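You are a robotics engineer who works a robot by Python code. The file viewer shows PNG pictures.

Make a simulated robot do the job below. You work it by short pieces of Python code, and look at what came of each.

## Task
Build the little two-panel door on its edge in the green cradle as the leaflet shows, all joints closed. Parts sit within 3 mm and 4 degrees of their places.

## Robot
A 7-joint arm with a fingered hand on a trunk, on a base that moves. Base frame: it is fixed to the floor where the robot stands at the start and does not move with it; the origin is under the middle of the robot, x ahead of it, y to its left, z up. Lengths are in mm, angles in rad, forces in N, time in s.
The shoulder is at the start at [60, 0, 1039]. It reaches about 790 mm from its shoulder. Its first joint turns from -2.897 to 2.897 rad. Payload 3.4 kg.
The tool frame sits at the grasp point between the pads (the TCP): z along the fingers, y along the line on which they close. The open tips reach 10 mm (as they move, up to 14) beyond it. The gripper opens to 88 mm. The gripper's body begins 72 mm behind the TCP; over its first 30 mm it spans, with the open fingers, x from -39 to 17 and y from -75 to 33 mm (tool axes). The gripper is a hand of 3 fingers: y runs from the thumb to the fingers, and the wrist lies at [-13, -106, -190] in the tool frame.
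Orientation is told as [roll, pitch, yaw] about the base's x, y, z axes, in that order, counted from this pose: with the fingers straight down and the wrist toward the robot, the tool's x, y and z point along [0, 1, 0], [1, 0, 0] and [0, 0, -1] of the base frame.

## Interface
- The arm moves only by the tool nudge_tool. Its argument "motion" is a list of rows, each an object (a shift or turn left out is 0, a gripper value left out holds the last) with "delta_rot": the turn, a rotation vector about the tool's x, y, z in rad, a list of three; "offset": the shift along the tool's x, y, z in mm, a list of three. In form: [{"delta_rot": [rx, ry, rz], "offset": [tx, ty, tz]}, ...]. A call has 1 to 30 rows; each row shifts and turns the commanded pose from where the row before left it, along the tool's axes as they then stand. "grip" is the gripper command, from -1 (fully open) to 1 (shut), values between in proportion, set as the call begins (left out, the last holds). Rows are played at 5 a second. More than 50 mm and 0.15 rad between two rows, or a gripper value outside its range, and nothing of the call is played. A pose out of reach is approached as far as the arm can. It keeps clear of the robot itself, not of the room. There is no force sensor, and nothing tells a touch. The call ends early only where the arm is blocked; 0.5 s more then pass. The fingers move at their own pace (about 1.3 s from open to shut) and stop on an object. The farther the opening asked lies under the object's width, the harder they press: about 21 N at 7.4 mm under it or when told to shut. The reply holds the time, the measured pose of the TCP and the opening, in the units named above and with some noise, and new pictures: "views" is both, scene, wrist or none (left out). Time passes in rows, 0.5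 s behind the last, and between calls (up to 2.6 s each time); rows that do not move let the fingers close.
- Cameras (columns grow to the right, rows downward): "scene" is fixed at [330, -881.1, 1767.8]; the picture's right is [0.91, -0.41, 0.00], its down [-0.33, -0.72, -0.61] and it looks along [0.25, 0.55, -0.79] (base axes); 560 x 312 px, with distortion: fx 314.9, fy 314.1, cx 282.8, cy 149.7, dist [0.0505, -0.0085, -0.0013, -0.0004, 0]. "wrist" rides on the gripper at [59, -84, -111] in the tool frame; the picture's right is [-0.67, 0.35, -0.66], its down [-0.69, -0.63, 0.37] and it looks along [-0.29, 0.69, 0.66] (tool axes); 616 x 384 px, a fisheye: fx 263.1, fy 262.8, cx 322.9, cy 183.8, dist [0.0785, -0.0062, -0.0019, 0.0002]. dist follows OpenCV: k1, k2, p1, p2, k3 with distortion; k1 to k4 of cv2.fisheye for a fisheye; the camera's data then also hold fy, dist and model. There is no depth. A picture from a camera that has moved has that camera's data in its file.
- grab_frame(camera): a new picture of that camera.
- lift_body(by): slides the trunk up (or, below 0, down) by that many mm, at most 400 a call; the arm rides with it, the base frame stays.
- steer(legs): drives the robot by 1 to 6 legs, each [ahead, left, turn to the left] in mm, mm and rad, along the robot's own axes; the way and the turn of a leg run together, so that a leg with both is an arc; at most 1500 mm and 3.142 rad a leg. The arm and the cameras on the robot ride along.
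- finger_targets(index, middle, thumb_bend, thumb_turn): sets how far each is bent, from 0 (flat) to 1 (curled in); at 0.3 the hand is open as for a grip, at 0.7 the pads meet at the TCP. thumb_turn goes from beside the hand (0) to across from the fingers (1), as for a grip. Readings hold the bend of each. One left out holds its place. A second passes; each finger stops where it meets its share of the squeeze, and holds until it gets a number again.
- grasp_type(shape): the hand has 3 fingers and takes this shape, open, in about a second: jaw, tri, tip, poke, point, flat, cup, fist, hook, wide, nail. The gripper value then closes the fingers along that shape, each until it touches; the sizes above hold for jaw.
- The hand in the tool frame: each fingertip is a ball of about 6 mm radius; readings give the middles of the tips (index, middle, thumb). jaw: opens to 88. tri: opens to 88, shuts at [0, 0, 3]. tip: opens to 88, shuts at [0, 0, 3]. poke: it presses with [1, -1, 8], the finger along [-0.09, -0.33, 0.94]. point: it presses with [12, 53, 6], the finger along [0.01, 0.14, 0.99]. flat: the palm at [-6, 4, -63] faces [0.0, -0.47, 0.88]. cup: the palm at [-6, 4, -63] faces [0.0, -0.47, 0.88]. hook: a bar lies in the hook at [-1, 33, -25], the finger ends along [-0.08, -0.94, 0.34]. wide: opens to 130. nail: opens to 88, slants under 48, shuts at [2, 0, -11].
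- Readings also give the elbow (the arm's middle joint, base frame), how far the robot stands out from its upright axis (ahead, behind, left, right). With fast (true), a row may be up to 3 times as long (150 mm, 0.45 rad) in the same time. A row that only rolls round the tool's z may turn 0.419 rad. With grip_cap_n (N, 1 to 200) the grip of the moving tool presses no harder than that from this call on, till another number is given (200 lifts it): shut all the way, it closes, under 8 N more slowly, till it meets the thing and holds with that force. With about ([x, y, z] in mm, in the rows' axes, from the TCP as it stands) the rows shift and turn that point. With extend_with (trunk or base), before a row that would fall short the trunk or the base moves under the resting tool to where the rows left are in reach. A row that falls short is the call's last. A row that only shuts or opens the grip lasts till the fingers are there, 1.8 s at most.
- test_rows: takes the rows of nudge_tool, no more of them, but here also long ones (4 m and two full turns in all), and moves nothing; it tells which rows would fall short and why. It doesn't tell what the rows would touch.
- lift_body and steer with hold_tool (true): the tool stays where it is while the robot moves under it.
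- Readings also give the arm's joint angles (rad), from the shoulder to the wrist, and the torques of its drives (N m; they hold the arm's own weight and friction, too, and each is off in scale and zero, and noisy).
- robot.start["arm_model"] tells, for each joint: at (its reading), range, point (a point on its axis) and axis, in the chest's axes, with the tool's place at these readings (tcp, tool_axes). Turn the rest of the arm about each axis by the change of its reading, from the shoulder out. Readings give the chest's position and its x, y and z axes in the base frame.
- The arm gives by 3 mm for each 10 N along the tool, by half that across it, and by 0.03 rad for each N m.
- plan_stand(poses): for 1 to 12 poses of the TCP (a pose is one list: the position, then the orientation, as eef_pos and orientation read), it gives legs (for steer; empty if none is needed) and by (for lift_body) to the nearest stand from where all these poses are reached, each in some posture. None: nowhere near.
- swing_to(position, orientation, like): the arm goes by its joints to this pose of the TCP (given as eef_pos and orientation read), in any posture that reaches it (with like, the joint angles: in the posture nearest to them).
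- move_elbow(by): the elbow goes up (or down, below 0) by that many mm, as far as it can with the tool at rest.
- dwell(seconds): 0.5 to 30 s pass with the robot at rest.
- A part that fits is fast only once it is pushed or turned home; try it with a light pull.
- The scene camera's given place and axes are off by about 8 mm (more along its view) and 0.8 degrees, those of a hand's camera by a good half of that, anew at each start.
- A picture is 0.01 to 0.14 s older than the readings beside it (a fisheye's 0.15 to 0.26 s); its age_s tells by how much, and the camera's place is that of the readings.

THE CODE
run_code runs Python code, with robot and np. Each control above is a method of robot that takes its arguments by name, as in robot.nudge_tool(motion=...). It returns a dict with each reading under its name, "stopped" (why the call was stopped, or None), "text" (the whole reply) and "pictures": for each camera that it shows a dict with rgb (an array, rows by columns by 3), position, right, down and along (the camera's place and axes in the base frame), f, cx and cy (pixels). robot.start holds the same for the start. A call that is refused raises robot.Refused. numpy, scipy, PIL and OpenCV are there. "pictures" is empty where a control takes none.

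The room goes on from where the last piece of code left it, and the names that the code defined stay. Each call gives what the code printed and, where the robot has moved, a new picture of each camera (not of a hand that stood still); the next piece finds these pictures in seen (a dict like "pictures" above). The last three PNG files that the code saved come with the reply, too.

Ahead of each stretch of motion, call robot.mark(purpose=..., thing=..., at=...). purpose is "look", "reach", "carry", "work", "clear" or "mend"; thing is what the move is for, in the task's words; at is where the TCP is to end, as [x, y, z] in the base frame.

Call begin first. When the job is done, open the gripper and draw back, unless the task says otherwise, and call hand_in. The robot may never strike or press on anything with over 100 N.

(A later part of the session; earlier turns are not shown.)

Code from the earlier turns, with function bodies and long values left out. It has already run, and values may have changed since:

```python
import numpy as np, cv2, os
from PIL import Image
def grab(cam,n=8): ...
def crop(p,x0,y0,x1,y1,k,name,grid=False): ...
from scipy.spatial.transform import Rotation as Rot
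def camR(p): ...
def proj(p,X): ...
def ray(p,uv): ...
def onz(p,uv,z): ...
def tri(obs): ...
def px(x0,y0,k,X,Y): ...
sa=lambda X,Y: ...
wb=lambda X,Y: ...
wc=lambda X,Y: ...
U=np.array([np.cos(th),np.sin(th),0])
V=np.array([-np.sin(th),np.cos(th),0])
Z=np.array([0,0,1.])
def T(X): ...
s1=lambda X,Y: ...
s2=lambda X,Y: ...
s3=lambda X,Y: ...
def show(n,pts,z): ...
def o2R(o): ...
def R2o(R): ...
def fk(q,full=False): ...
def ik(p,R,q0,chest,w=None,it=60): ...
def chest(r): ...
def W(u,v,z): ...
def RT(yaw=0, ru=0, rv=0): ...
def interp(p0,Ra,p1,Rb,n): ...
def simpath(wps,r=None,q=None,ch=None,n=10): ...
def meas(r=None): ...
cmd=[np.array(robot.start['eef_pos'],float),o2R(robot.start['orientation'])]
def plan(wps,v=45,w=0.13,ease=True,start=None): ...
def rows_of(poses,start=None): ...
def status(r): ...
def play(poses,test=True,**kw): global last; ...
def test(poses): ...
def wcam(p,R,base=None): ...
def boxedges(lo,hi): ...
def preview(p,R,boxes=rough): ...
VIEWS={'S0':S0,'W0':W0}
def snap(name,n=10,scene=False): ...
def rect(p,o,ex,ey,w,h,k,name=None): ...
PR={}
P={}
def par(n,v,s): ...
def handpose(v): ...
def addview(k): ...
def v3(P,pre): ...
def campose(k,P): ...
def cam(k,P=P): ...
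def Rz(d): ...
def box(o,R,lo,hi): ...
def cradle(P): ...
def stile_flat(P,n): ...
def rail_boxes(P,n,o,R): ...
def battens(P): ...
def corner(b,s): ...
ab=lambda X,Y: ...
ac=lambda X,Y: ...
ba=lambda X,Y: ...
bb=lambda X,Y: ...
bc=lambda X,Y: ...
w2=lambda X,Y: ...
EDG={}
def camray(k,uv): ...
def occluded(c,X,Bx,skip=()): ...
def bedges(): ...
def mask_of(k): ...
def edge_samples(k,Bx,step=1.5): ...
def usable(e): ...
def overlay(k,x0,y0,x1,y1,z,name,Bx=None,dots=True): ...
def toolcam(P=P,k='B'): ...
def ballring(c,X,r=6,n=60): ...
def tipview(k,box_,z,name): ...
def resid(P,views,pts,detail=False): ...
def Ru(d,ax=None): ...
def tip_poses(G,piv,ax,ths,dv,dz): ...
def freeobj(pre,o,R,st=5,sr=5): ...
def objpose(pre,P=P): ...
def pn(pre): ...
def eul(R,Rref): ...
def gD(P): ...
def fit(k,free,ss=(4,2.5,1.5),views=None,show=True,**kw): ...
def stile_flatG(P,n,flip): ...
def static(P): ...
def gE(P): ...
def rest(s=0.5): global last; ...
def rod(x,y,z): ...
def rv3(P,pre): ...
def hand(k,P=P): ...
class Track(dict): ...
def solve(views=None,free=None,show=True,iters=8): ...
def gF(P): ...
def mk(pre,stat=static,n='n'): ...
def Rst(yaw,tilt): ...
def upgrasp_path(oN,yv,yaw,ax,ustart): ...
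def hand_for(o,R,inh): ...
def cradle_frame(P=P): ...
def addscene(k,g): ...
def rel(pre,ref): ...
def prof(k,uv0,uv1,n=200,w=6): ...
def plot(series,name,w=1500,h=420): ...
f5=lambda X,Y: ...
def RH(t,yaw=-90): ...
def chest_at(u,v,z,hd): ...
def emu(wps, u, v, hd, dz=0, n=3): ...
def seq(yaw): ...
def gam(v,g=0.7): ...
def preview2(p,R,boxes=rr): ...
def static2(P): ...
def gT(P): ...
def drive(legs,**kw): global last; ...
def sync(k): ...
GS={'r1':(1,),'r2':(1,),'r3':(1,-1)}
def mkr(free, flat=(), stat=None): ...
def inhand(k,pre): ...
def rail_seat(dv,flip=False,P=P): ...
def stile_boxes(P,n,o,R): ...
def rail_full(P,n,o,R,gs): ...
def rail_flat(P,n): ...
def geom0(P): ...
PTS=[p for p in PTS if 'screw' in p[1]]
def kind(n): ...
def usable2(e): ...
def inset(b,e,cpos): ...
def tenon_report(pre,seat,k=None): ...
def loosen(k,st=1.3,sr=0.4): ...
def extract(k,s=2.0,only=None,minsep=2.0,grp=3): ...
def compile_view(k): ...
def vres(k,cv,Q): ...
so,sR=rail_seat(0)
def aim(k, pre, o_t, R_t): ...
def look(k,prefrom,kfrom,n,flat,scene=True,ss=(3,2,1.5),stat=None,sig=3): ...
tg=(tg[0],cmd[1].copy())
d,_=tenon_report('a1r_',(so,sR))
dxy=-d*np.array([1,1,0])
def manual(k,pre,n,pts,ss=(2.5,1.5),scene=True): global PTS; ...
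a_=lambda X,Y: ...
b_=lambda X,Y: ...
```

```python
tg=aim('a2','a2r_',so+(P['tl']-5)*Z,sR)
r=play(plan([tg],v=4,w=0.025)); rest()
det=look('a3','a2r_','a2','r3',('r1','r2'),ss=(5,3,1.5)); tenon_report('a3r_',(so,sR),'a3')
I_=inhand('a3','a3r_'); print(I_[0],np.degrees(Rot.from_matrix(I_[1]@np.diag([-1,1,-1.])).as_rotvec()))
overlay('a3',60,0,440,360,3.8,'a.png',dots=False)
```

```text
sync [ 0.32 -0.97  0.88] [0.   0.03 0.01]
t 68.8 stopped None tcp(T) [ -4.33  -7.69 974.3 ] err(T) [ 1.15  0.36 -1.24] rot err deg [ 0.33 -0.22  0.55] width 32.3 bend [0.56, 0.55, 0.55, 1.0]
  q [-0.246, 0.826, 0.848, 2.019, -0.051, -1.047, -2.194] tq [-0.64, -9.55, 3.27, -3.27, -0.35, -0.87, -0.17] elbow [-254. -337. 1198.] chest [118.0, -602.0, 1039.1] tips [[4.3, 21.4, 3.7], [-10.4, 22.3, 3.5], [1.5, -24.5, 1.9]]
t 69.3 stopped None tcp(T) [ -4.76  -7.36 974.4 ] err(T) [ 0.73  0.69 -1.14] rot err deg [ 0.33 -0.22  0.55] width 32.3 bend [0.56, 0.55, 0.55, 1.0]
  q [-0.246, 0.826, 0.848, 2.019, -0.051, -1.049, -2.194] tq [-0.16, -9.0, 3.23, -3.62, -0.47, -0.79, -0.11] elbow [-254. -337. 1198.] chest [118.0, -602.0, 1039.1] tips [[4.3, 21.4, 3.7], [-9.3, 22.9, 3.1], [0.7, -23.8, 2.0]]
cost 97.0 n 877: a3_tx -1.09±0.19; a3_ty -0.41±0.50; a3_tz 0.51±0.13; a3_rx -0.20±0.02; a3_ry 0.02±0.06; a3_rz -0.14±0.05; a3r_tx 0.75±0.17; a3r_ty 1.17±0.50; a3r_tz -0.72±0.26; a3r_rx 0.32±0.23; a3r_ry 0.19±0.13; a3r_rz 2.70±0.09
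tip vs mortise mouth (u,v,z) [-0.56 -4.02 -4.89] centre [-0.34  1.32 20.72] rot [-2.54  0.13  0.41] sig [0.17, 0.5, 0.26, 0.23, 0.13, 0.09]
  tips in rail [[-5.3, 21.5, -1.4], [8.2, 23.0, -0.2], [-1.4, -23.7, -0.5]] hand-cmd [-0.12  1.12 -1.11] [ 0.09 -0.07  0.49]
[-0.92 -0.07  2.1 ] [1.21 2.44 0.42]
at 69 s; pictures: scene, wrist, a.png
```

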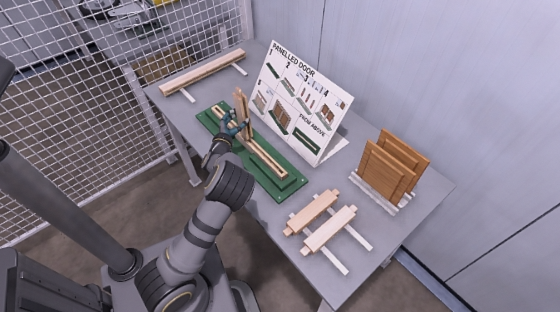

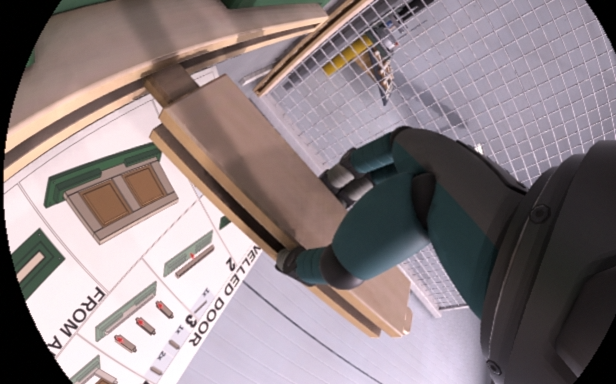

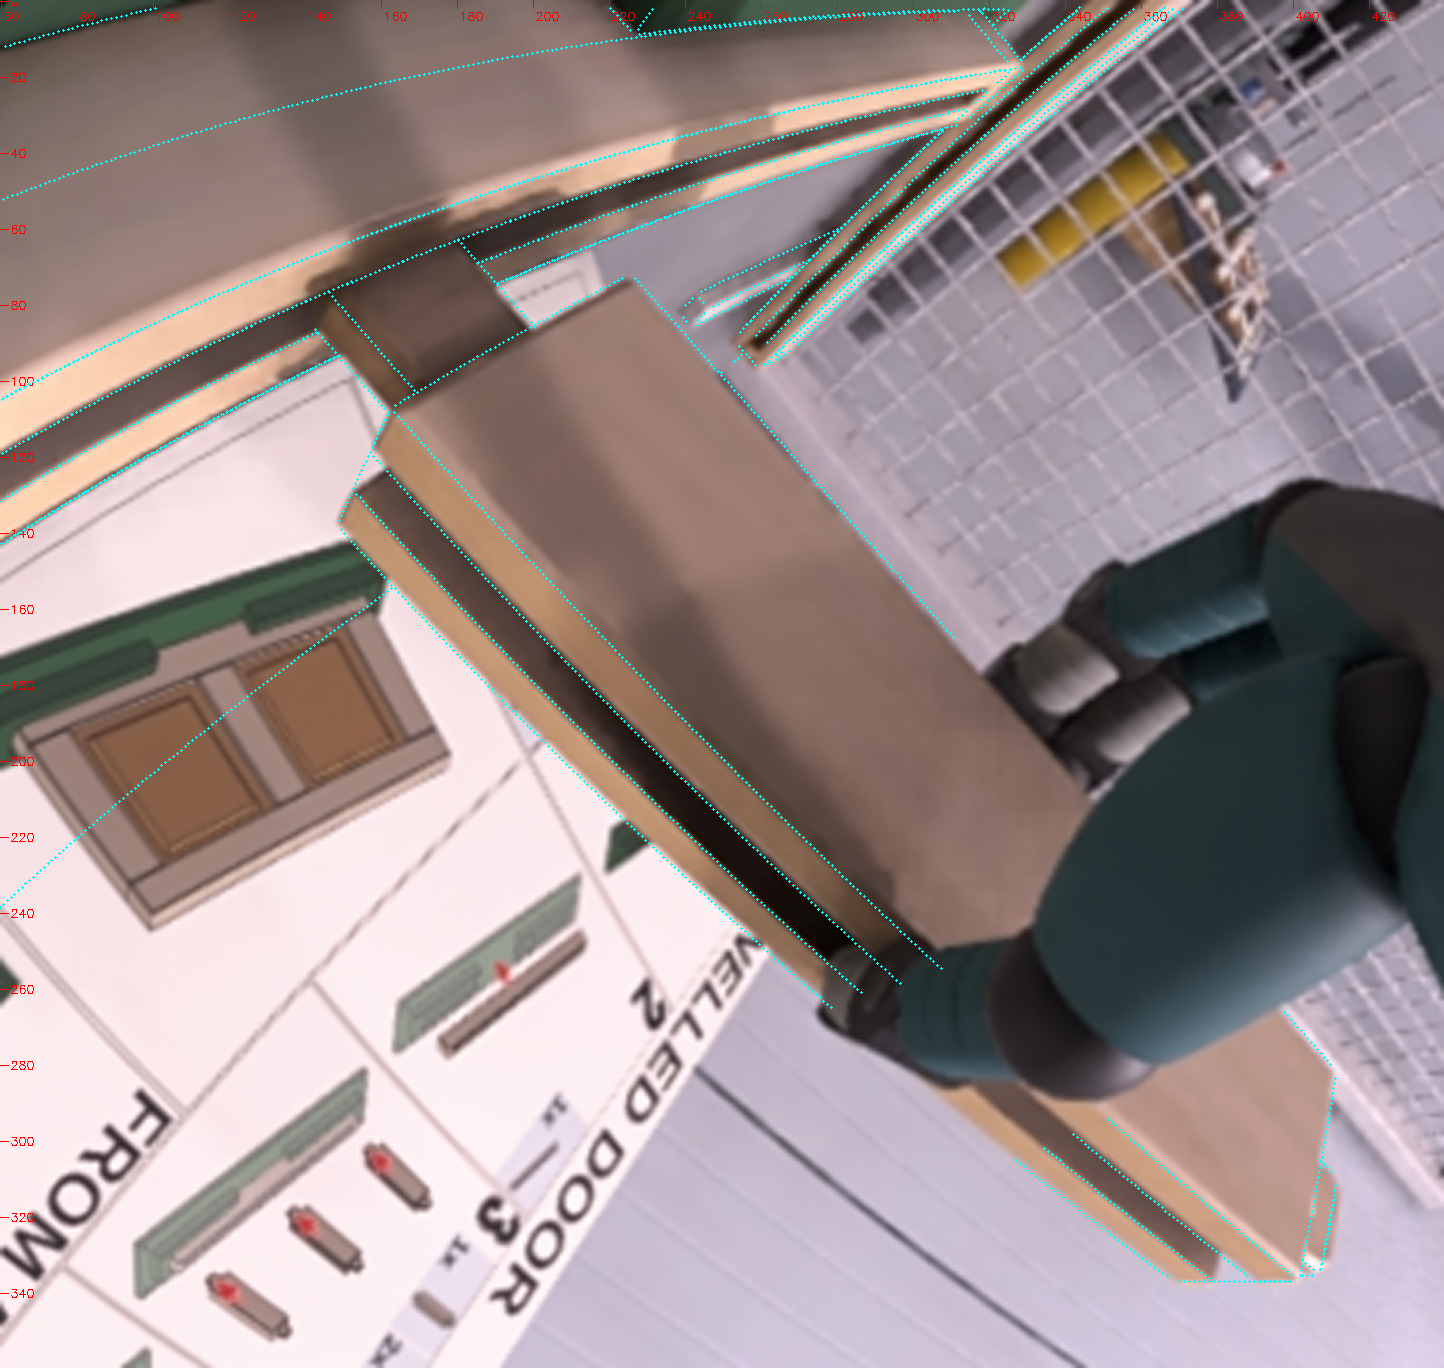

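```python
def inh_print(k,pre):
    I_=inhand(k,pre); print('in hand',I_[0],np.degrees(Rot.from_matrix(I_[1]@np.diag([-1,1,-1.])).as_rotvec()))
kf='a3'
for k in ('a4','a5'):
    rest(0.6); det=look(k,kf+'r_',kf,'r3',('r1','r2'),scene=False,ss=(5,3,1.5)); tenon_report(k+'r_',(so,sR),k); inh_print(k,k+'r_'); kf=k
```

```text
t 69.9 stopped None tcp(T) [ -4.76  -7.36 974.4 ] err(T) [ 0.73  0.69 -1.14] rot err deg [ 0.33 -0.22  0.55] width 32.3 bend [0.56, 0.55, 0.55, 1.0]
  q [-0.246, 0.826, 0.848, 2.019, -0.051, -1.049, -2.194] tq [-0.14, -9.09, 3.29, -3.53, -0.44, -0.77, -0.11] elbow [-254. -337. 1198.] chest [118.0, -602.0, 1039.1] tips [[4.3, 21.4, 3.7], [-9.3, 22.9, 3.1], [0.7, -23.8, 2.0]]
cost 78.3 n 654: a4_tx -0.44±0.23; a4_ty -1.15±0.47; a4_tz 0.37±0.13; a4_rx -0.16±0.02; a4_ry 0.13±0.07; a4_rz -0.00±0.05; a4r_tx -0.03±0.16; a4r_ty -0.82±0.47; a4r_tz -0.39±0.29; a4r_rx -0.13±0.24; a4r_ry 0.16±0.13; a4r_rz 1.09±0.10
tip vs mortise mouth (u,v,z) [-0.5  -7.13 -4.76] centre [ 0.05  0.51 20.74] rot [-3.63  0.29  0.27] sig [0.16, 0.47, 0.29, 0.24, 0.13, 0.1]
  tips in rail [[-5.0, 21.5, -1.3], [8.5, 22.8, -0.1], [-2.1, -23.8, -0.6]] hand-cmd [ 0.29  0.23 -1.24] [0.16 0.03 0.63]
in hand [-1.07 -0.01  2.08] [ 1.46  2.53 -0.75]
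t 70.5 stopped None tcp(T) [ -4.76  -7.36 974.4 ] err(T) [ 0.73  0.69 -1.14] rot err deg [ 0.33 -0.22  0.55] width 32.3 bend [0.56, 0.55, 0.55, 1.0]
  q [-0.246, 0.826, 0.848, 2.019, -0.051, -1.049, -2.194] tq [-0.2, -9.07, 3.21, -3.52, -0.45, -0.78, -0.13] elbow [-254. -337. 1198.] chest [118.0, -602.0, 1039.1] tips [[4.3, 21.4, 3.7], [-9.3, 22.9, 3.1], [0.7, -23.8, 2.0]]
cost 77.0 n 656: a5_tx -0.49±0.23; a5_ty -1.25±0.47; a5_tz 0.43±0.13; a5_rx -0.16±0.02; a5_ry 0.12±0.07; a5_rz -0.01±0.05; a5r_tx 0.04±0.16; a5r_ty -0.06±0.47; a5r_tz 0.05±0.29; a5r_rx 0.02±0.24; a5r_ry -0.03±0.13; a5r_rz -0.01±0.10
tip vs mortise mouth (u,v,z) [-0.49 -7.17 -4.71] centre [ 0.    0.45 20.78] rot [-3.62  0.26  0.3 ] sig [0.16, 0.47, 0.29, 0.24, 0.13, 0.1]
  tips in rail [[-5.0, 21.5, -1.3], [8.6, 22.8, -0.1], [-2.0, -23.8, -0.6]] hand-cmd [ 0.21  0.14 -1.18] [0.15 0.02 0.62]
in hand [-1.06  0.02  2.11] [ 1.44  2.51 -0.73]
at 71 s; pictures: scene, wrist
```

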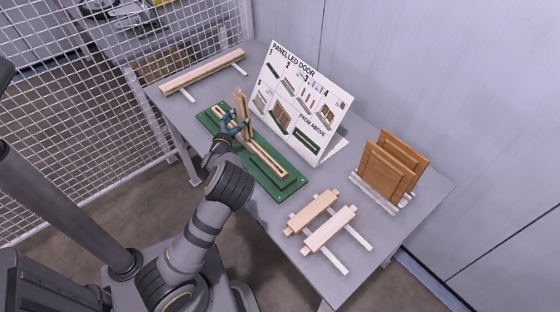

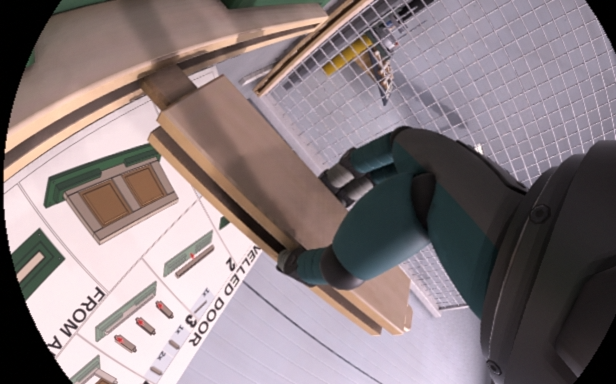

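```python
sync('a5'); o,R=objpose('a5r_')
Rc_=Rot.from_rotvec(np.radians(3.6)*U).as_matrix()@cmd[1]
c1=cmd[0]-0.45*V+0.1*U
path=plan([(c1,Rc_)],v=4,w=0.025); path+=[path[-1]]+plan([(c1-11*Z,Rc_)],v=3.5,start=path[-1])
r=play(path); rest(0.8)
det=look('a6','a5r_','a5','r3',('r1','r2'),ss=(6,3,1.5),sig=5); tenon_report('a6r_',(so,sR),'a6'); inh_print('a6','a6r_')
overlay('a6',60,0,440,360,3.8,'a.png',dots=False)
```

```text
sync [ 0.21  0.14 -1.18] [0.15 0.02 0.62]
t 73.1 stopped None tcp(T) [ -4.79  -7.46 963.7 ] err(T) [0.39 0.9  0.33] rot err deg [-0.33 -0.32 -0.08] width 32.3 bend [0.56, 0.55, 0.55, 1.0]
  q [-0.255, 0.883, 0.831, 2.011, -0.106, -1.114, -2.149] tq [-0.52, -8.92, 3.24, -3.53, -0.52, -0.78, -0.09] elbow [-245. -337. 1186.] chest [118.0, -602.0, 1039.1] tips [[4.3, 21.4, 3.7], [-9.3, 22.9, 3.1], [0.7, -23.8, 2.0]]
t 73.9 stopped None tcp(T) [ -4.69  -7.48 963.8 ] err(T) [0.48 0.87 0.43] rot err deg [-0.33 -0.32 -0.08] width 32.3 bend [0.56, 0.55, 0.55, 1.0]
  q [-0.255, 0.883, 0.831, 2.011, -0.106, -1.112, -2.149] tq [-0.12, -9.28, 3.35, -3.32, -0.46, -0.78, -0.11] elbow [-245. -337. 1186.] chest [118.0, -602.0, 1039.1] tips [[4.3, 21.4, 3.7], [-9.3, 22.9, 3.1], [0.7, -23.8, 2.0]]
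cost 90.4 n 851: a6_tx -1.06±0.18; a6_ty -1.78±0.38; a6_tz 0.29±0.11; a6_rx -0.22±0.02; a6_ry 0.04±0.06; a6_rz -0.14±0.06; a6r_tx 0.26±0.15; a6r_ty -0.71±0.37; a6r_tz 1.43±0.26; a6r_rx 0.27±0.24; a6r_ry 0.37±0.13; a6r_rz 0.04±0.09
tip vs mortise mouth (u,v,z) [ -2.71  -1.84 -14.82] centre [-1.66 -0.86 10.91] rot [-0.46  0.51  0.54] sig [0.15, 0.37, 0.26, 0.24, 0.13, 0.09]
  tips in rail [[-5.4, 21.8, -2.2], [8.1, 23.1, -0.9], [-2.4, -23.4, -1.2]] hand-cmd [-1.02 -0.44  0.71] [-0.47 -0.17 -0.17]
in hand [-1.5  -0.32  1.38] [ 1.03  2.95 -0.68]
at 74 s; pictures: scene, wrist, a.png
```

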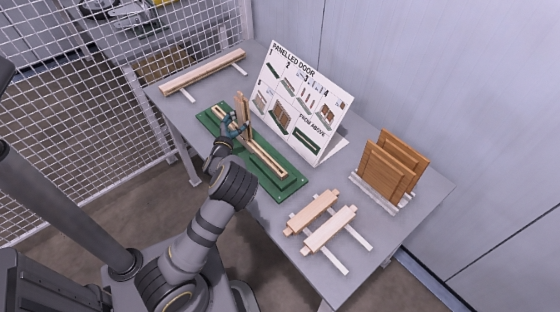

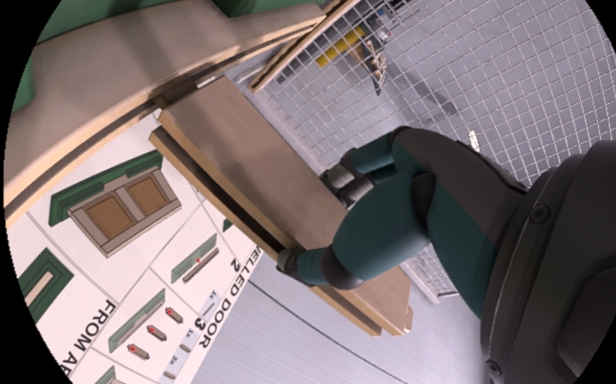

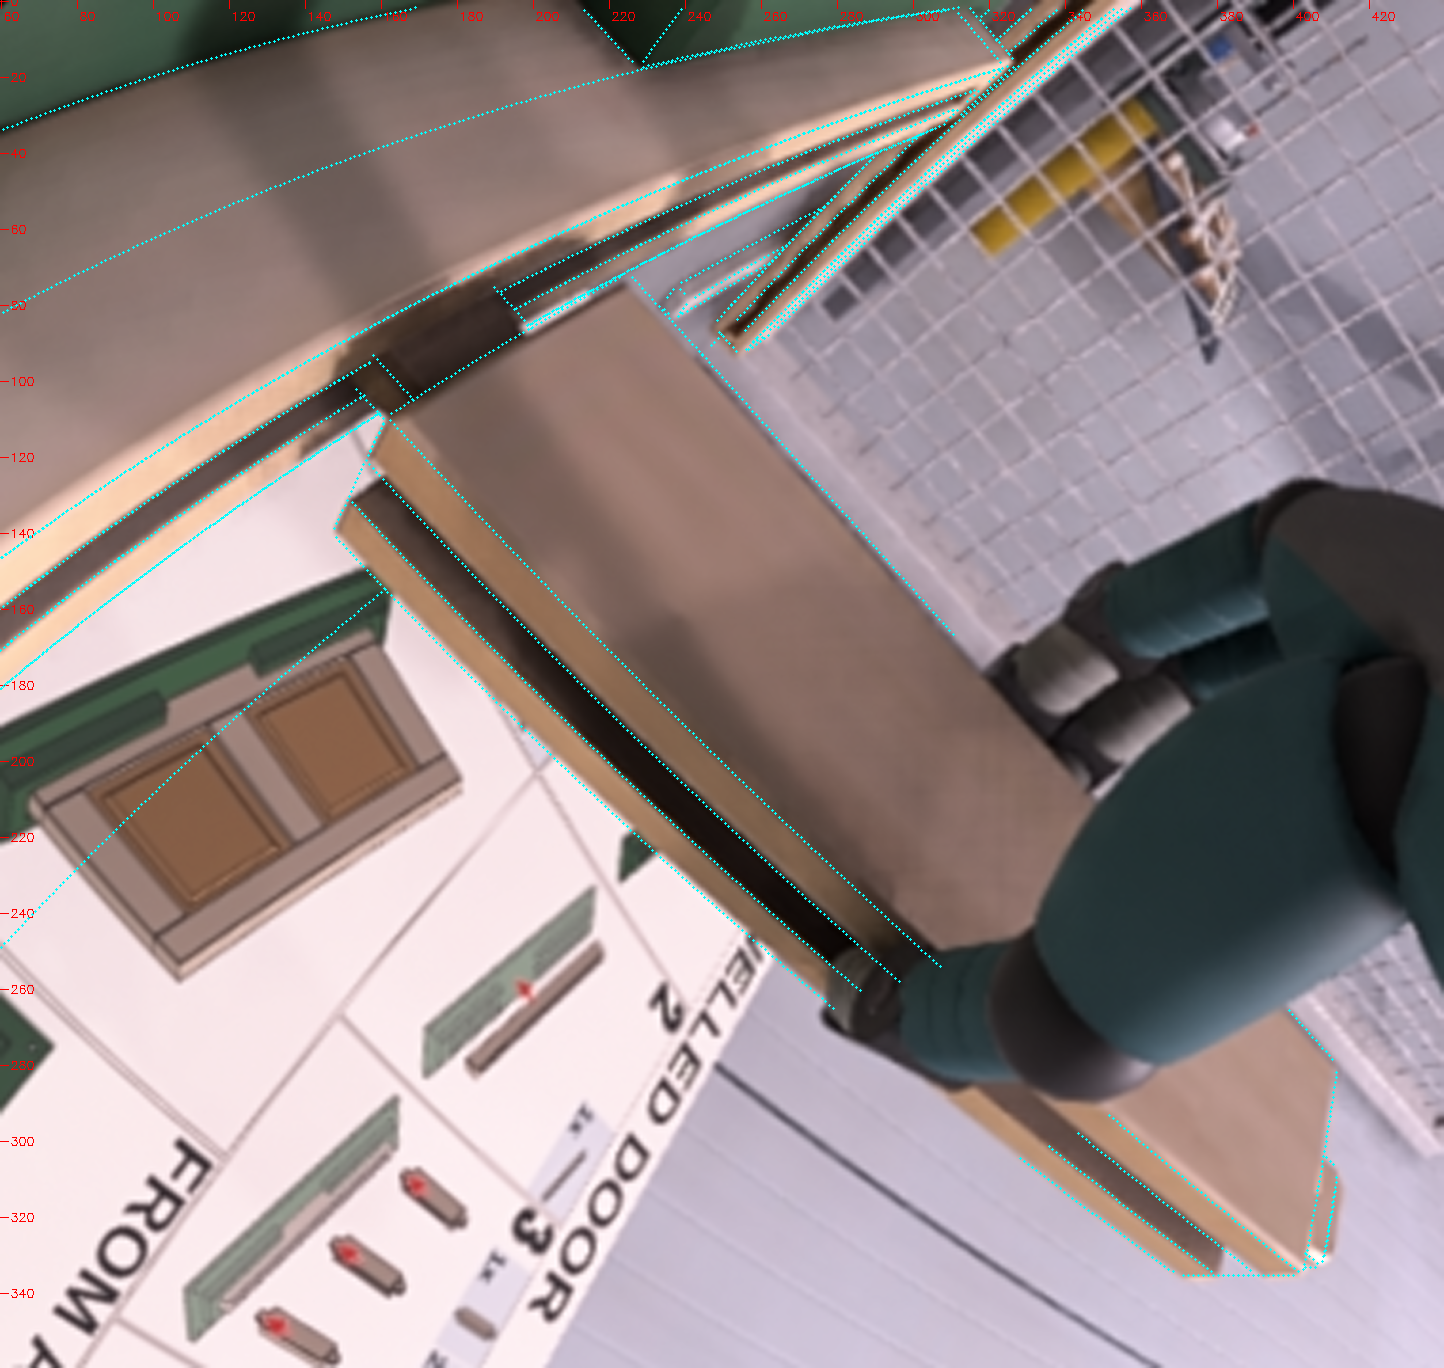

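```python
robot.mark(purpose='work',thing='middle rail',at=list(cmd[0]-11*Z))
r=play(plan([(cmd[0]-14*Z,cmd[1])],v=4)); rest(0.6)
det=look('a7','a6r_','a6','r3',('r1','r2'),ss=(5,3,1.5),sig=5); tenon_report('a7r_',(so,sR),'a7'); inh_print('a7','a7r_')
overlay('a7',60,0,440,360,3.8,'a.png',dots=False); crop(gam(VIEWS['a7']),120,50,260,170,9,'b.png',10)
```

```text
t 75.3 stopped None tcp(T) [ -2.83  -8.24 953.4 ] err(T) [2.35 0.12 4.03] rot err deg [ 0.02 -0.54 -0.09] width 32.4 bend [0.56, 0.55, 0.57, 1.0]
  q [-0.274, 0.923, 0.805, 1.99, -0.134, -1.136, -2.145] tq [-0.44, -6.09, 1.19, -1.41, 0.38, 0.49, 0.08] elbow [-238. -331. 1177.] chest [117.5, -602.6, 1039.3] tips [[4.1, 21.3, 2.1], [-9.9, 23.0, 2.6], [-1.3, -23.8, 1.4]]
t 75.9 stopped None tcp(T) [ -4.97  -6.67 952.7 ] err(T) [0.2  1.68 3.33] rot err deg [ 0.02 -0.54 -0.09] width 32.4 bend [0.56, 0.55, 0.57, 1.0]
  q [-0.274, 0.923, 0.805, 1.991, -0.133, -1.138, -2.145] tq [-0.3, -6.99, 1.67, -0.9, 0.47, 0.45, 0.01] elbow [-238. -331. 1177.] chest [117.5, -602.6, 1039.2] tips [[4.1, 21.3, 2.1], [-9.9, 23.0, 2.6], [-1.3, -23.8, 1.4]]
cost 89.8 n 772: a7_tx 0.47±0.13; a7_ty -1.08±0.11; a7_tz -0.04±0.07; a7_rx -0.13±0.02; a7_ry 0.03±0.06; a7_rz 0.03±0.04; a7r_tx 0.36±0.13; a7r_ty 0.02±0.15; a7r_tz -1.32±0.19; a7r_rx -0.02±0.23; a7r_ry 0.40±0.14; a7r_rz 0.16±0.09
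tip vs mortise mouth (u,v,z) [ -1.61  -0.96 -25.82] centre [-0.26 -0.25 -0.09] rot [-0.33  0.66  0.53] sig [0.13, 0.15, 0.19, 0.23, 0.14, 0.09]
  tips in rail [[-5.9, 21.9, -0.9], [8.1, 23.4, -0.6], [-1.2, -23.3, -0.9]] hand-cmd [0.73 0.39 3.02] [-0.1  -0.46  0.01]
in hand [-2.19 -0.51  1.07] [ 1.22  3.38 -0.92]
at 76 s; pictures: scene, wrist, a.png, b.png
```

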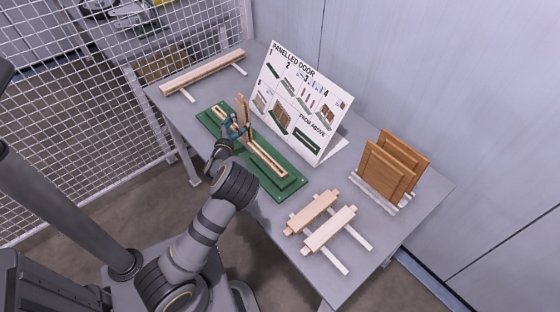

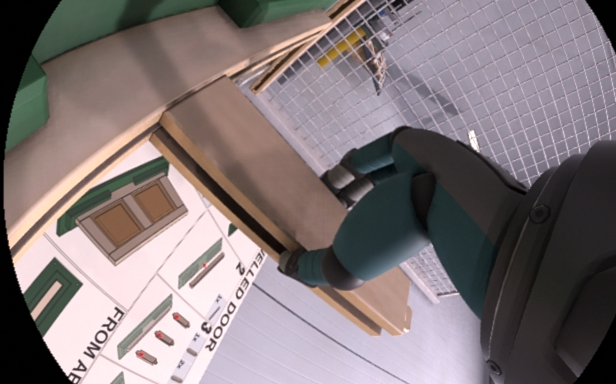

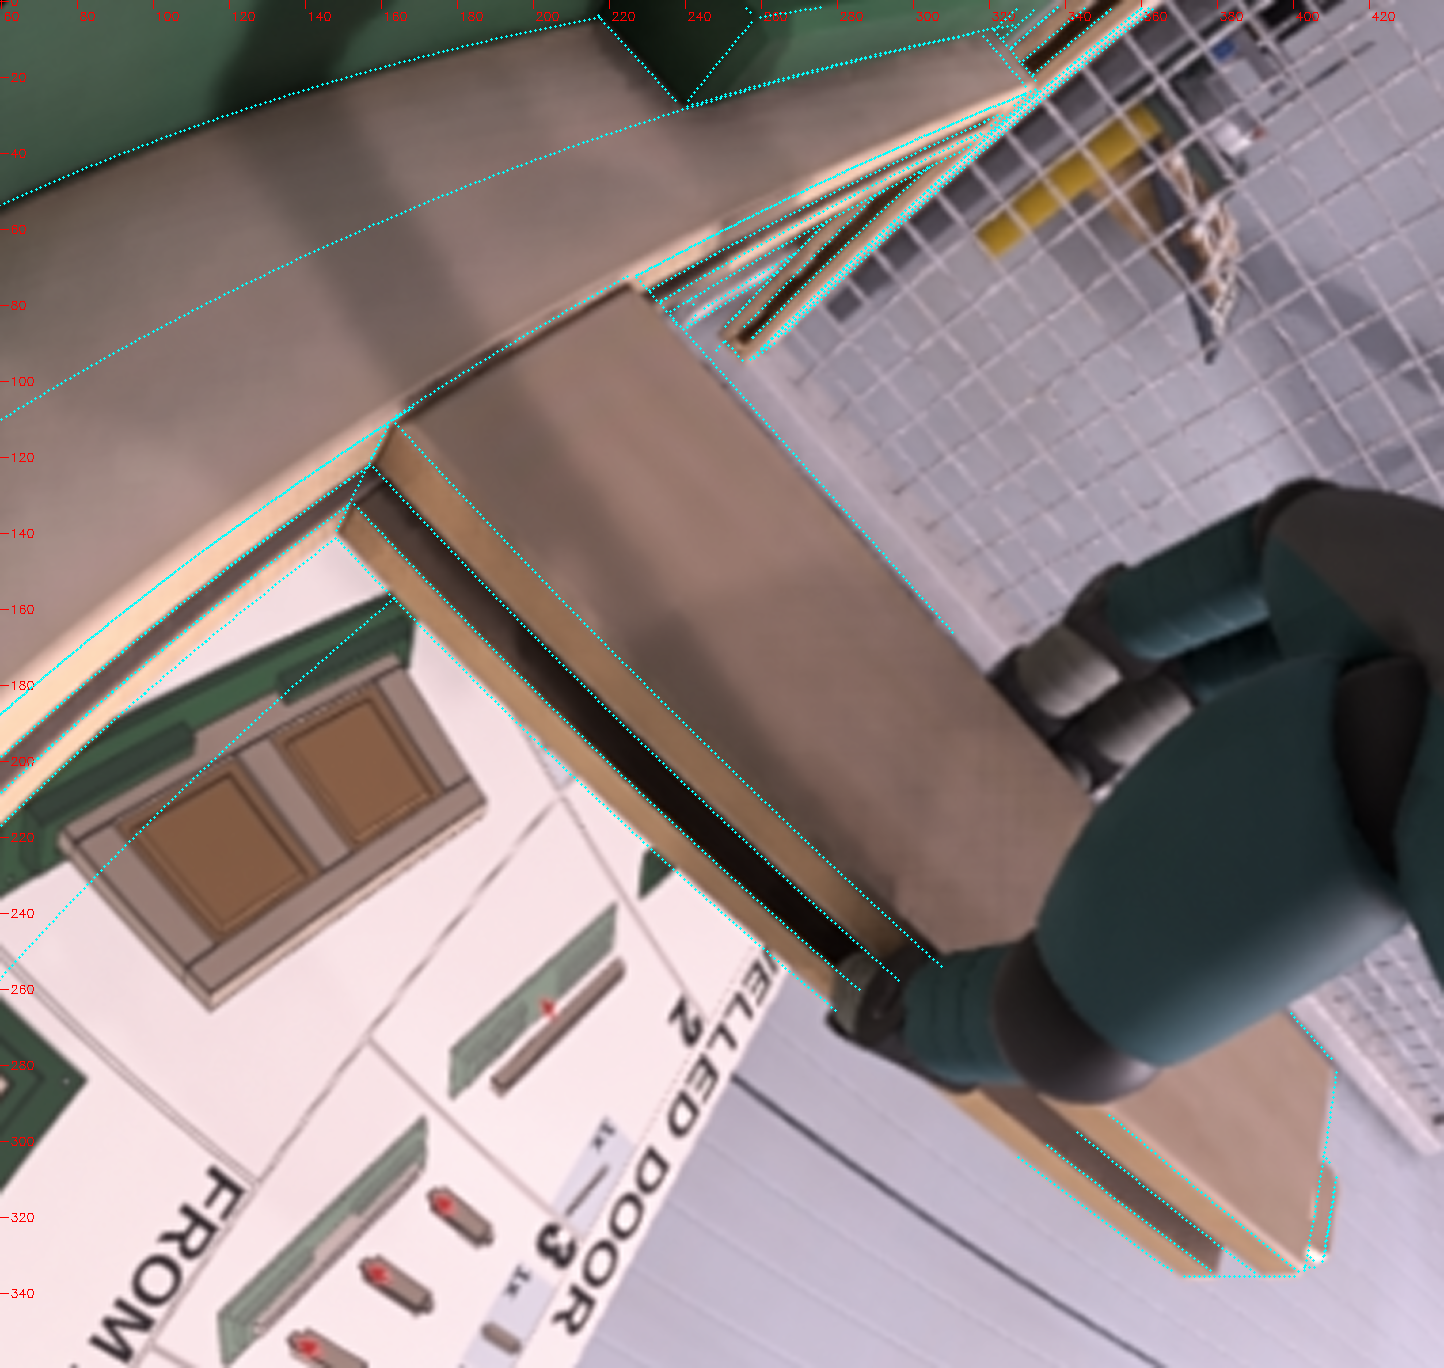

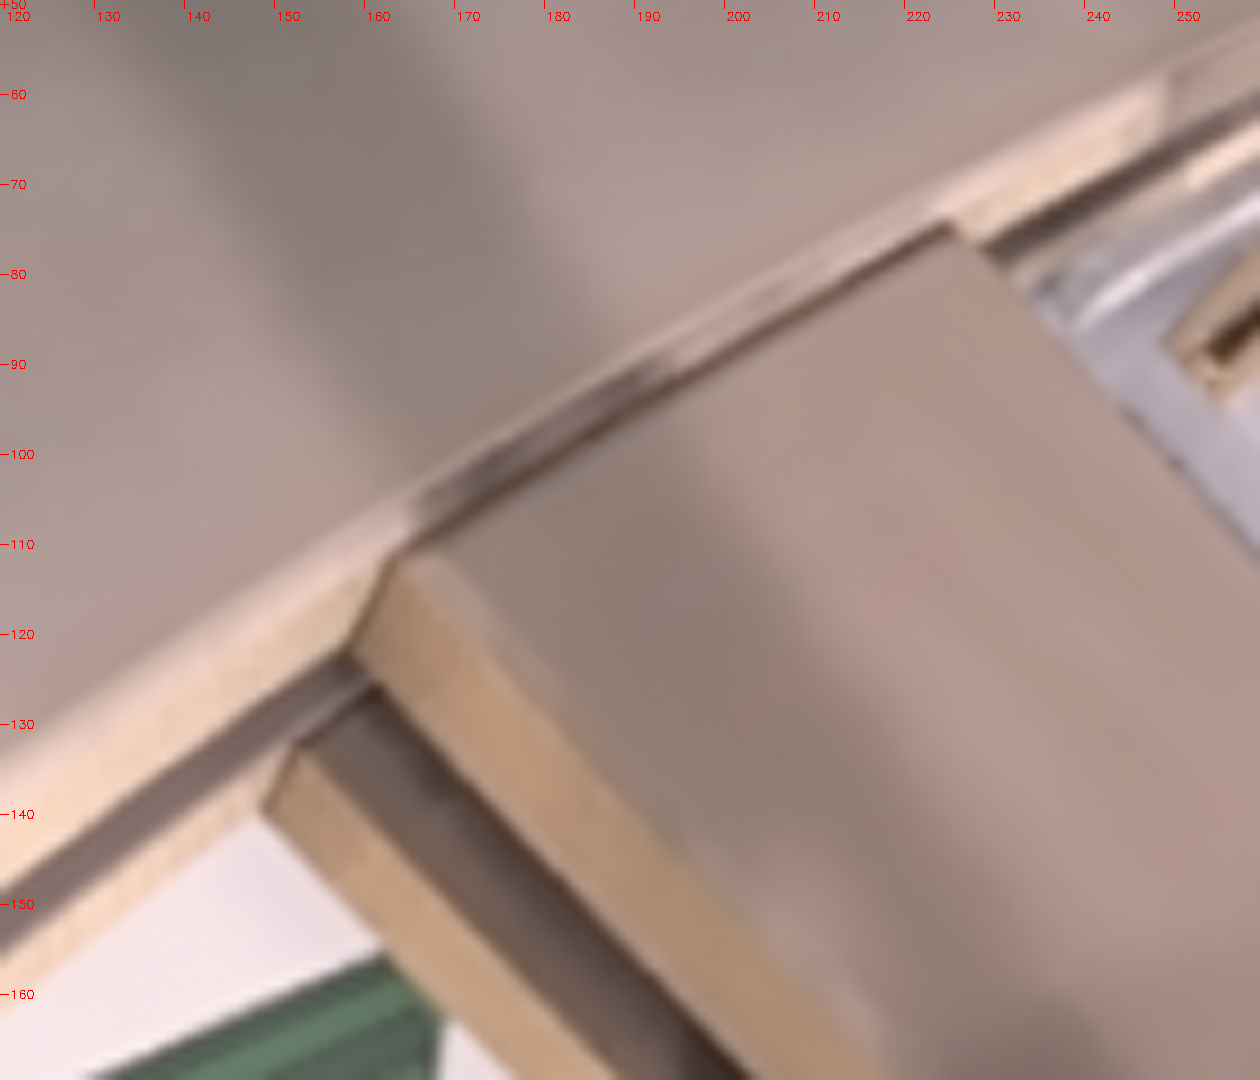

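```python
zc=cmd[0].copy(); Rc_=cmd[1].copy()
r=play([(zc-2*Z,Rc_),(zc-4*Z,Rc_),(zc-4*Z,Rc_)])
r=play([(zc,Rc_),(zc+3.5*Z,Rc_),(zc+7*Z,Rc_)]); rest(0.6)
det=look('a8','a7r_','a7','r3',('r1','r2'),ss=(5,3,1.5),sig=5); tenon_report('a8r_',(so,sR),'a8'); inh_print('a8','a8r_')
overlay('a8',0,0,380,220,4,'a.png',dots=False)
```

```text
t 76.6 stopped None tcp(T) [ -5.15  -6.93 952.1 ] err(T) [0.02 1.42 6.73] rot err deg [ 0.15 -0.88 -0.21] width 32.4 bend [0.56, 0.55, 0.59, 1.0]
  q [-0.279, 0.929, 0.801, 1.99, -0.136, -1.147, -2.147] tq [-0.61, -4.11, 0.16, 0.25, 0.91, 1.33, 0.21] elbow [-238. -332. 1177.] chest [117.9, -603.2, 1038.1] tips [[4.1, 21.3, 2.1], [-9.9, 23.0, 2.6], [-1.3, -23.8, 1.4]]
t 77.6 stopped None tcp(T) [ -3.75  -7.13 955.5 ] err(T) [ 1.42  1.22 -0.87] rot err deg [-0.33 -0.26 -0.03] width 32.4 bend [0.56, 0.55, 0.55, 1.0]
  q [-0.269, 0.902, 0.808, 1.998, -0.12, -1.122, -2.143] tq [-0.08, -10.15, 3.89, -3.83, -0.5, -0.85, -0.09] elbow [-242. -335. 1180.] chest [117.4, -602.7, 1039.2] tips [[5.7, 22.1, 3.6], [-9.3, 21.2, 3.9], [-0.2, -23.8, 1.8]]
t 78.2 stopped None tcp(T) [ -3.62  -7.38 956.  ] err(T) [ 1.55  0.97 -0.37] rot err deg [-0.04 -0.14 -0.02] width 32.4 bend [0.56, 0.55, 0.55, 1.0]
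  q [-0.267, 0.904, 0.81, 1.998, -0.122, -1.124, -2.138] tq [-0.06, -9.29, 3.82, -3.24, -0.59, -0.88, -0.08] elbow [-242. -335. 1180.] chest [117.4, -602.7, 1039.3] tips [[5.7, 22.1, 3.6], [-9.3, 21.2, 3.9], [-0.2, -23.8, 1.8]]
cost 79.1 n 829: a8_tx -1.82±0.17; a8_ty -2.93±0.15; a8_tz -0.40±0.08; a8_rx -0.49±0.02; a8_ry -0.17±0.06; a8_rz -0.64±0.05; a8r_tx 0.02±0.12; a8r_ty -1.12±0.17; a8r_tz 1.70±0.24; a8r_rx -0.23±0.24; a8r_ry -0.26±0.14; a8r_rz -0.74±0.10
tip vs mortise mouth (u,v,z) [ -2.16  -1.01 -21.88] centre [-0.41 -1.72  3.84] rot [0.34 0.85 0.36] sig [0.12, 0.17, 0.24, 0.24, 0.14, 0.1]
  tips in rail [[-8.3, 22.6, -1.6], [6.7, 21.8, -1.1], [-2.3, -23.3, -0.1]] hand-cmd [-0.47 -1.08 -0.45] [-0.56 -0.1  -0.6 ]
in hand [-2.56 -0.54  2.12] [0.8  3.2  0.21]
at 78 s; pictures: scene, wrist, a.png
```

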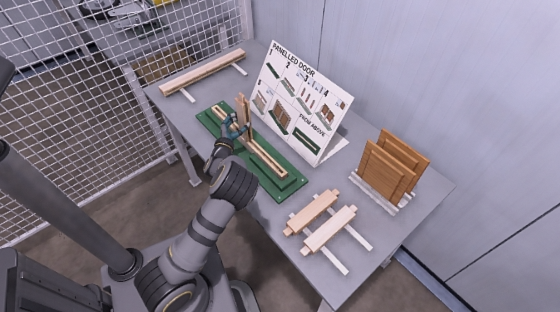

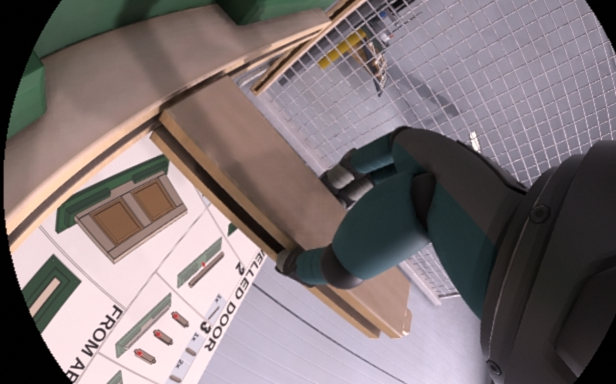

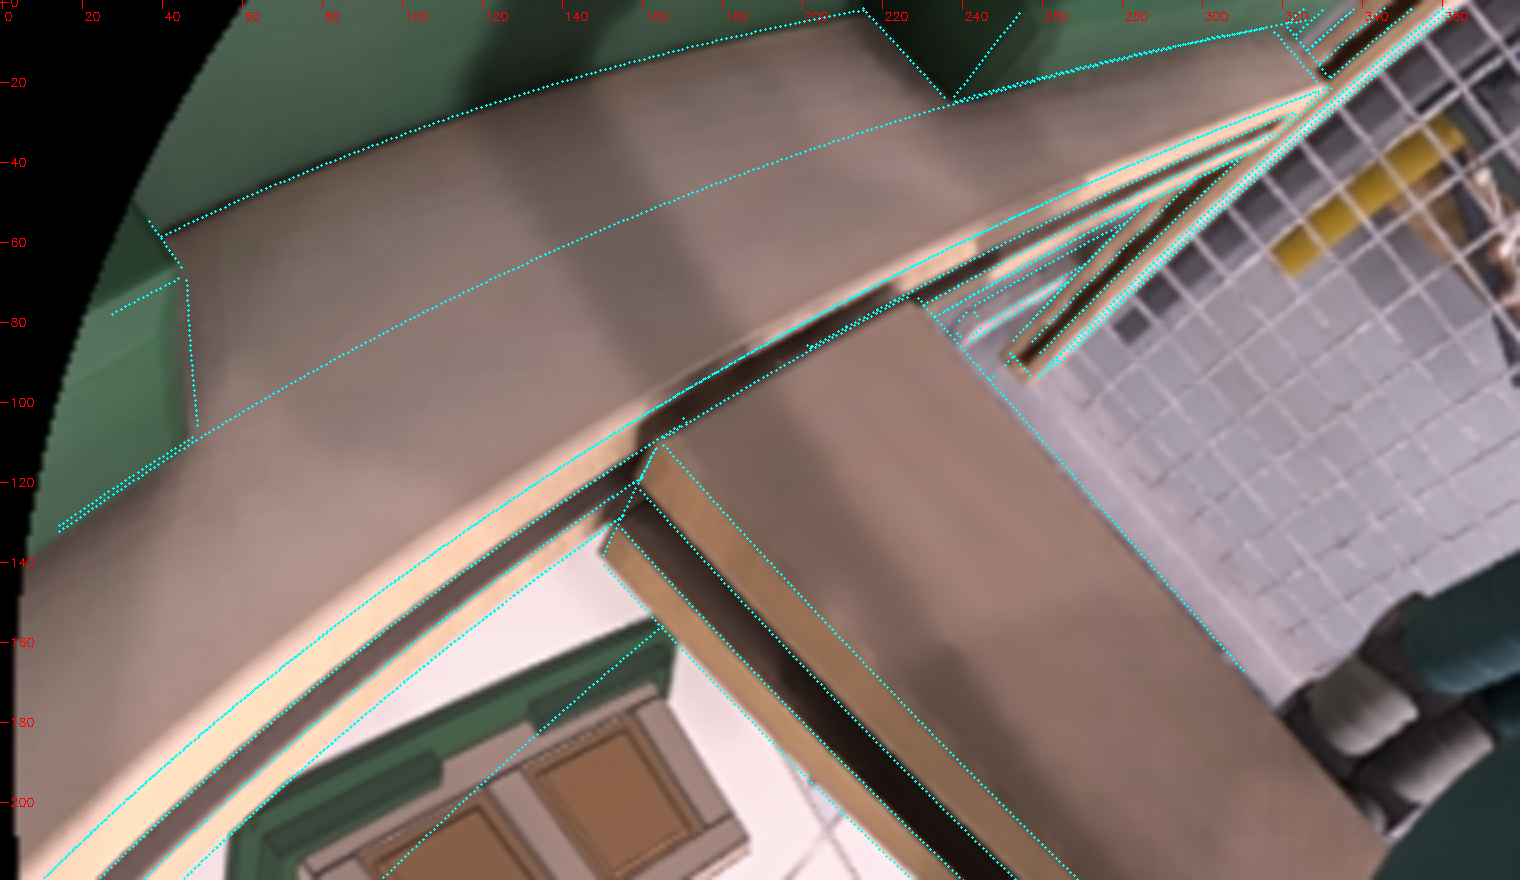

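```python
r=play([(zc+3.5*Z,Rc_),(zc+0.5*Z,Rc_)])
freeobj('R3_',*rail_seat(0),(0.15,1,1),(1.5,0.5,0.5))
def static3(P):
    B=static2(P); B.update(rail_full(P,'r3',*objpose('R3_',P),GS['r3'])); return B
def railgrasp(n,yaw): return (W(P[n+'u']+0.5*np.sign(yaw)*-1,P[n+'v']+1.0*np.sign(yaw),P['zt']+P['rbh']+P['sT']/2+2.0),RT(yaw+P[n+'yaw']))
Gl=railgrasp('r1',-90); prel=(Gl[0]+36*Z,Gl[1])
c0=cmd[0].copy()
wpA=[(c0-40*U+3*Z,Rc_),(W(-75,-90,975),RH(70,80)),(W(-70,-220,975),RH(35,35)),(W(-35,-340,925),RH(8,-45)),prel]
pathA=[(c0,Rc_)]+plan(wpA,v=42,w=0.145)
test(pathA)
print(len(pathA))
wpB=[Gl,(Gl[0]+35*Z,Gl[1]),(W(-50,-350,930),RH(5,-40)),(W(-80,-260,985),RH(35,35)),(W(-75,-90,1005),RH(75,80)),(W(-65,40,1008),RH(90,90)),(W(-25,150,1008),RH(90,90)),(W(-5,189,992),RH(90,90)),(W(-5,189,950),RH(90,90))]
print(robot.test_rows(motion=rows_of(wpA+wpB))['text'])
for p,R in pathA[::2]: print(T(p)[0].round(),T(p+R@[0,35,3])[0].round(),T(p+R@[0,-35,3])[0].round(),T(p+R@[59,-84,-111])[0].round(),T(p+R@[-13,-106,-190])[0].round())
```

```text
t 78.9 stopped None tcp(T) [ -3.38  -6.93 951.8 ] err(T) [1.79 1.42 1.93] rot err deg [ 0.31 -0.47 -0.09] width 32.4 bend [0.56, 0.55, 0.58, 1.0]
  q [-0.278, 0.922, 0.801, 1.991, -0.134, -1.14, -2.136] tq [0.78, -7.47, 1.31, -1.29, 0.36, 0.07, 0.07] elbow [-242. -335. 1176.] chest [117.0, -602.9, 1039.5] tips [[3.4, 21.5, 3.2], [-10.1, 23.0, 2.9], [-1.0, -23.2, 1.7]]
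30 rows: would fall short: row 13 (row 13: joint 4 at its end (1 is at the shoulder); short by 6.0 mm and 0.052 rad; another posture of the arm reaches the last pose; with extend_with the robot looks for a place from which the rows are in reach)
fingertips at the last pose, as now bent (base frame): [[624.0, -516.0, 860.0], [611.0, -521.0, 860.0], [606.0, -473.0, 861.0]]
30
would fall short: row 3, 9, 10 (row 3: joint 4 at its end (1 is at the shoulder); short by 26.0 mm and 0.192 rad; another posture of the arm reaches the last pose; with extend_with the robot looks for a place from which the rows are in reach)
fingertips at the last pose, as now bent (base frame): [[460.0, 73.0, 947.0], [460.0, 74.0, 961.0], [472.0, 29.0, 951.0]]
[ -5.  -8. 950.] [ -3.  27. 950.] [ -1. -43. 950.] [-111.  -95.  886.] [-192. -120.  954.]
[-53. -12. 955.] [-51.  23. 956.] [-49. -47. 955.] [-160.  -98.  893.] [-240. -123.  963.]
[-73. -71. 973.] [-70. -37. 976.] [ -71. -106.  968.] [-197. -148.  933.] [-257. -179. 1019.]
[ -75. -111.  975.] [-68. -78. 982.] [ -77. -145.  966.] [-210. -177.  958.] [-250. -216. 1051.]
[ -74. -150.  975.] [ -62. -118.  985.] [ -82. -181.  961.] [-217. -199.  977.] [-243. -250. 1069.]
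[ -72. -187.  975.] [ -54. -160.  988.] [ -87. -214.  958.] [-220. -214.  992.] [-242. -277. 1078.]
[ -70. -219.  975.] [ -45. -199.  989.] [ -92. -239.  956.] [-218. -220. 1007.] [-244. -291. 1085.]
[ -66. -247.  972.] [ -36. -235.  986.] [ -94. -259.  954.] [-207. -221. 1021.] [-242. -296. 1093.]
[ -60. -273.  965.] [ -27. -270.  976.] [ -91. -276.  949.] [-186. -221. 1032.] [-231. -295. 1099.]
[ -53. -296.  955.] [ -19. -302.  963.] [ -85. -290.  941.] [-156. -223. 1038.] [-212. -290. 1103.]
[ -45. -317.  942.] [ -13. -332.  946.] [ -75. -302.  932.] [-119. -228. 1039.] [-186. -283. 1105.]
[ -37. -336.  929.] [ -10. -358.  930.] [ -63. -313.  922.] [ -79. -236. 1034.] [-154. -276. 1103.]
[ -30. -352.  913.] [ -10. -381.  912.] [ -48. -322.  908.] [ -38. -249. 1023.] [-117. -270. 1095.]
[ -22. -366.  892.] [ -11. -399.  889.] [ -32. -332.  888.] [   3. -267. 1003.] [ -76. -267. 1078.]
[ -15. -376.  869.] [ -13. -411.  867.] [ -17. -341.  866.] [  38. -289.  981.] [ -35. -271. 1059.]
at 79 s; pictures: scene, wrist
```

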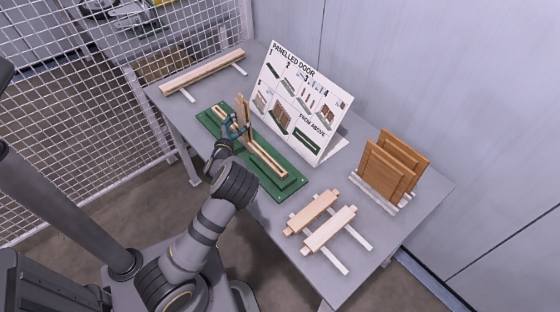

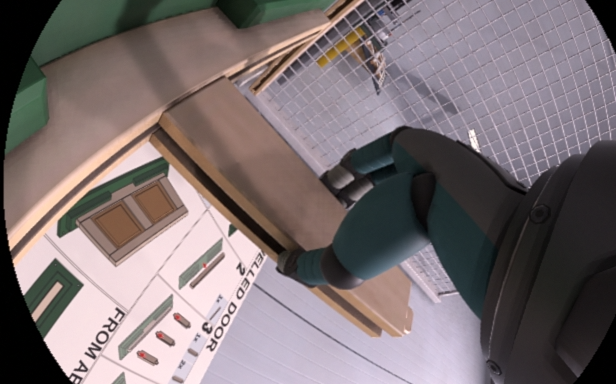

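```python
import inspect
print([ (T(p)[0].round(),) for p,R in wpA]); print([ (T(p)[0].round(),) for p,R in wpB]); print(T(Gl[0]),T(prel[0]))
```

```text
[(array([-45.,  -8., 953.]),), (array([-75., -90., 975.]),), (array([ -70., -220.,  975.]),), (array([ -35., -340.,  925.]),), (array([ -13., -378.,  864.]),)]
[(array([ -13., -378.,  828.]),), (array([ -13., -378.,  863.]),), (array([ -50., -350.,  930.]),), (array([ -80., -260.,  985.]),), (array([ -75.,  -90., 1005.]),), (array([ -65.,   40., 1008.]),), (array([ -25.,  150., 1008.]),), (array([ -5., 189., 992.]),), (array([ -5., 189., 950.]),)]
[[ -13.48 -378.49  828.29]] [[ -13.48 -378.49  864.29]]
at 79 s; pictures: none, as the robot has not moved
```

```python
snap('b0',scene=True)
Image.fromarray(cv2.resize(VIEWS['Sb0']['rgb'].astype(np.uint8),None,fx=3,fy=3,interpolation=cv2.INTER_CUBIC)).save('s.png')
Image.fromarray(cv2.resize(VIEWS['b0']['rgb'].astype(np.uint8),None,fx=2,fy=2,interpolation=cv2.INTER_CUBIC)).save('w.png')
print(robot.start['arm_model'])
```

```text
{'at': [-0.24312, -0.51993, -1.29538, 1.6064, 0.06807, 1.36485, -1.09991], 'range': [[-2.86234, 2.86234], [-1.46608, 2.05949], [-2.56563, 2.56563], [0.03491, 2.56563], [-2.86234, 2.86234], [-2.00713, 2.00713], [-3.00197, 3.00197]], 'point': [[60.9, 0.0, -153.2], [61.1, 0.0, 0.3], [23.5, -9.4, 68.1], [-48.4, -61.2, 231.0], [-16.8, -153.1, 271.2], [84.1, -337.3, 293.1], [126.2, -337.3, 237.1]], 'axis': [[-0.001, 0.0, -1.0], [-0.2408, 0.9706, 0.0003], [-0.4812, -0.1196, 0.8684], [0.7456, 0.4651, 0.4773], [0.4779, -0.8723, 0.1035], [0.7122, 0.4537, 0.5356], [0.601, 0.0, -0.7992]], 'slides': [False, False, False, False, False, False, False], 'tcp': [189.8, -324.7, 103.2], 'tool_axes': [[0.0, 1.0, 0.0], [1.0, 0.0, -0.001], [-0.001, 0.0, -1.0]]}
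at 79 s; pictures: s.png, w.png
```

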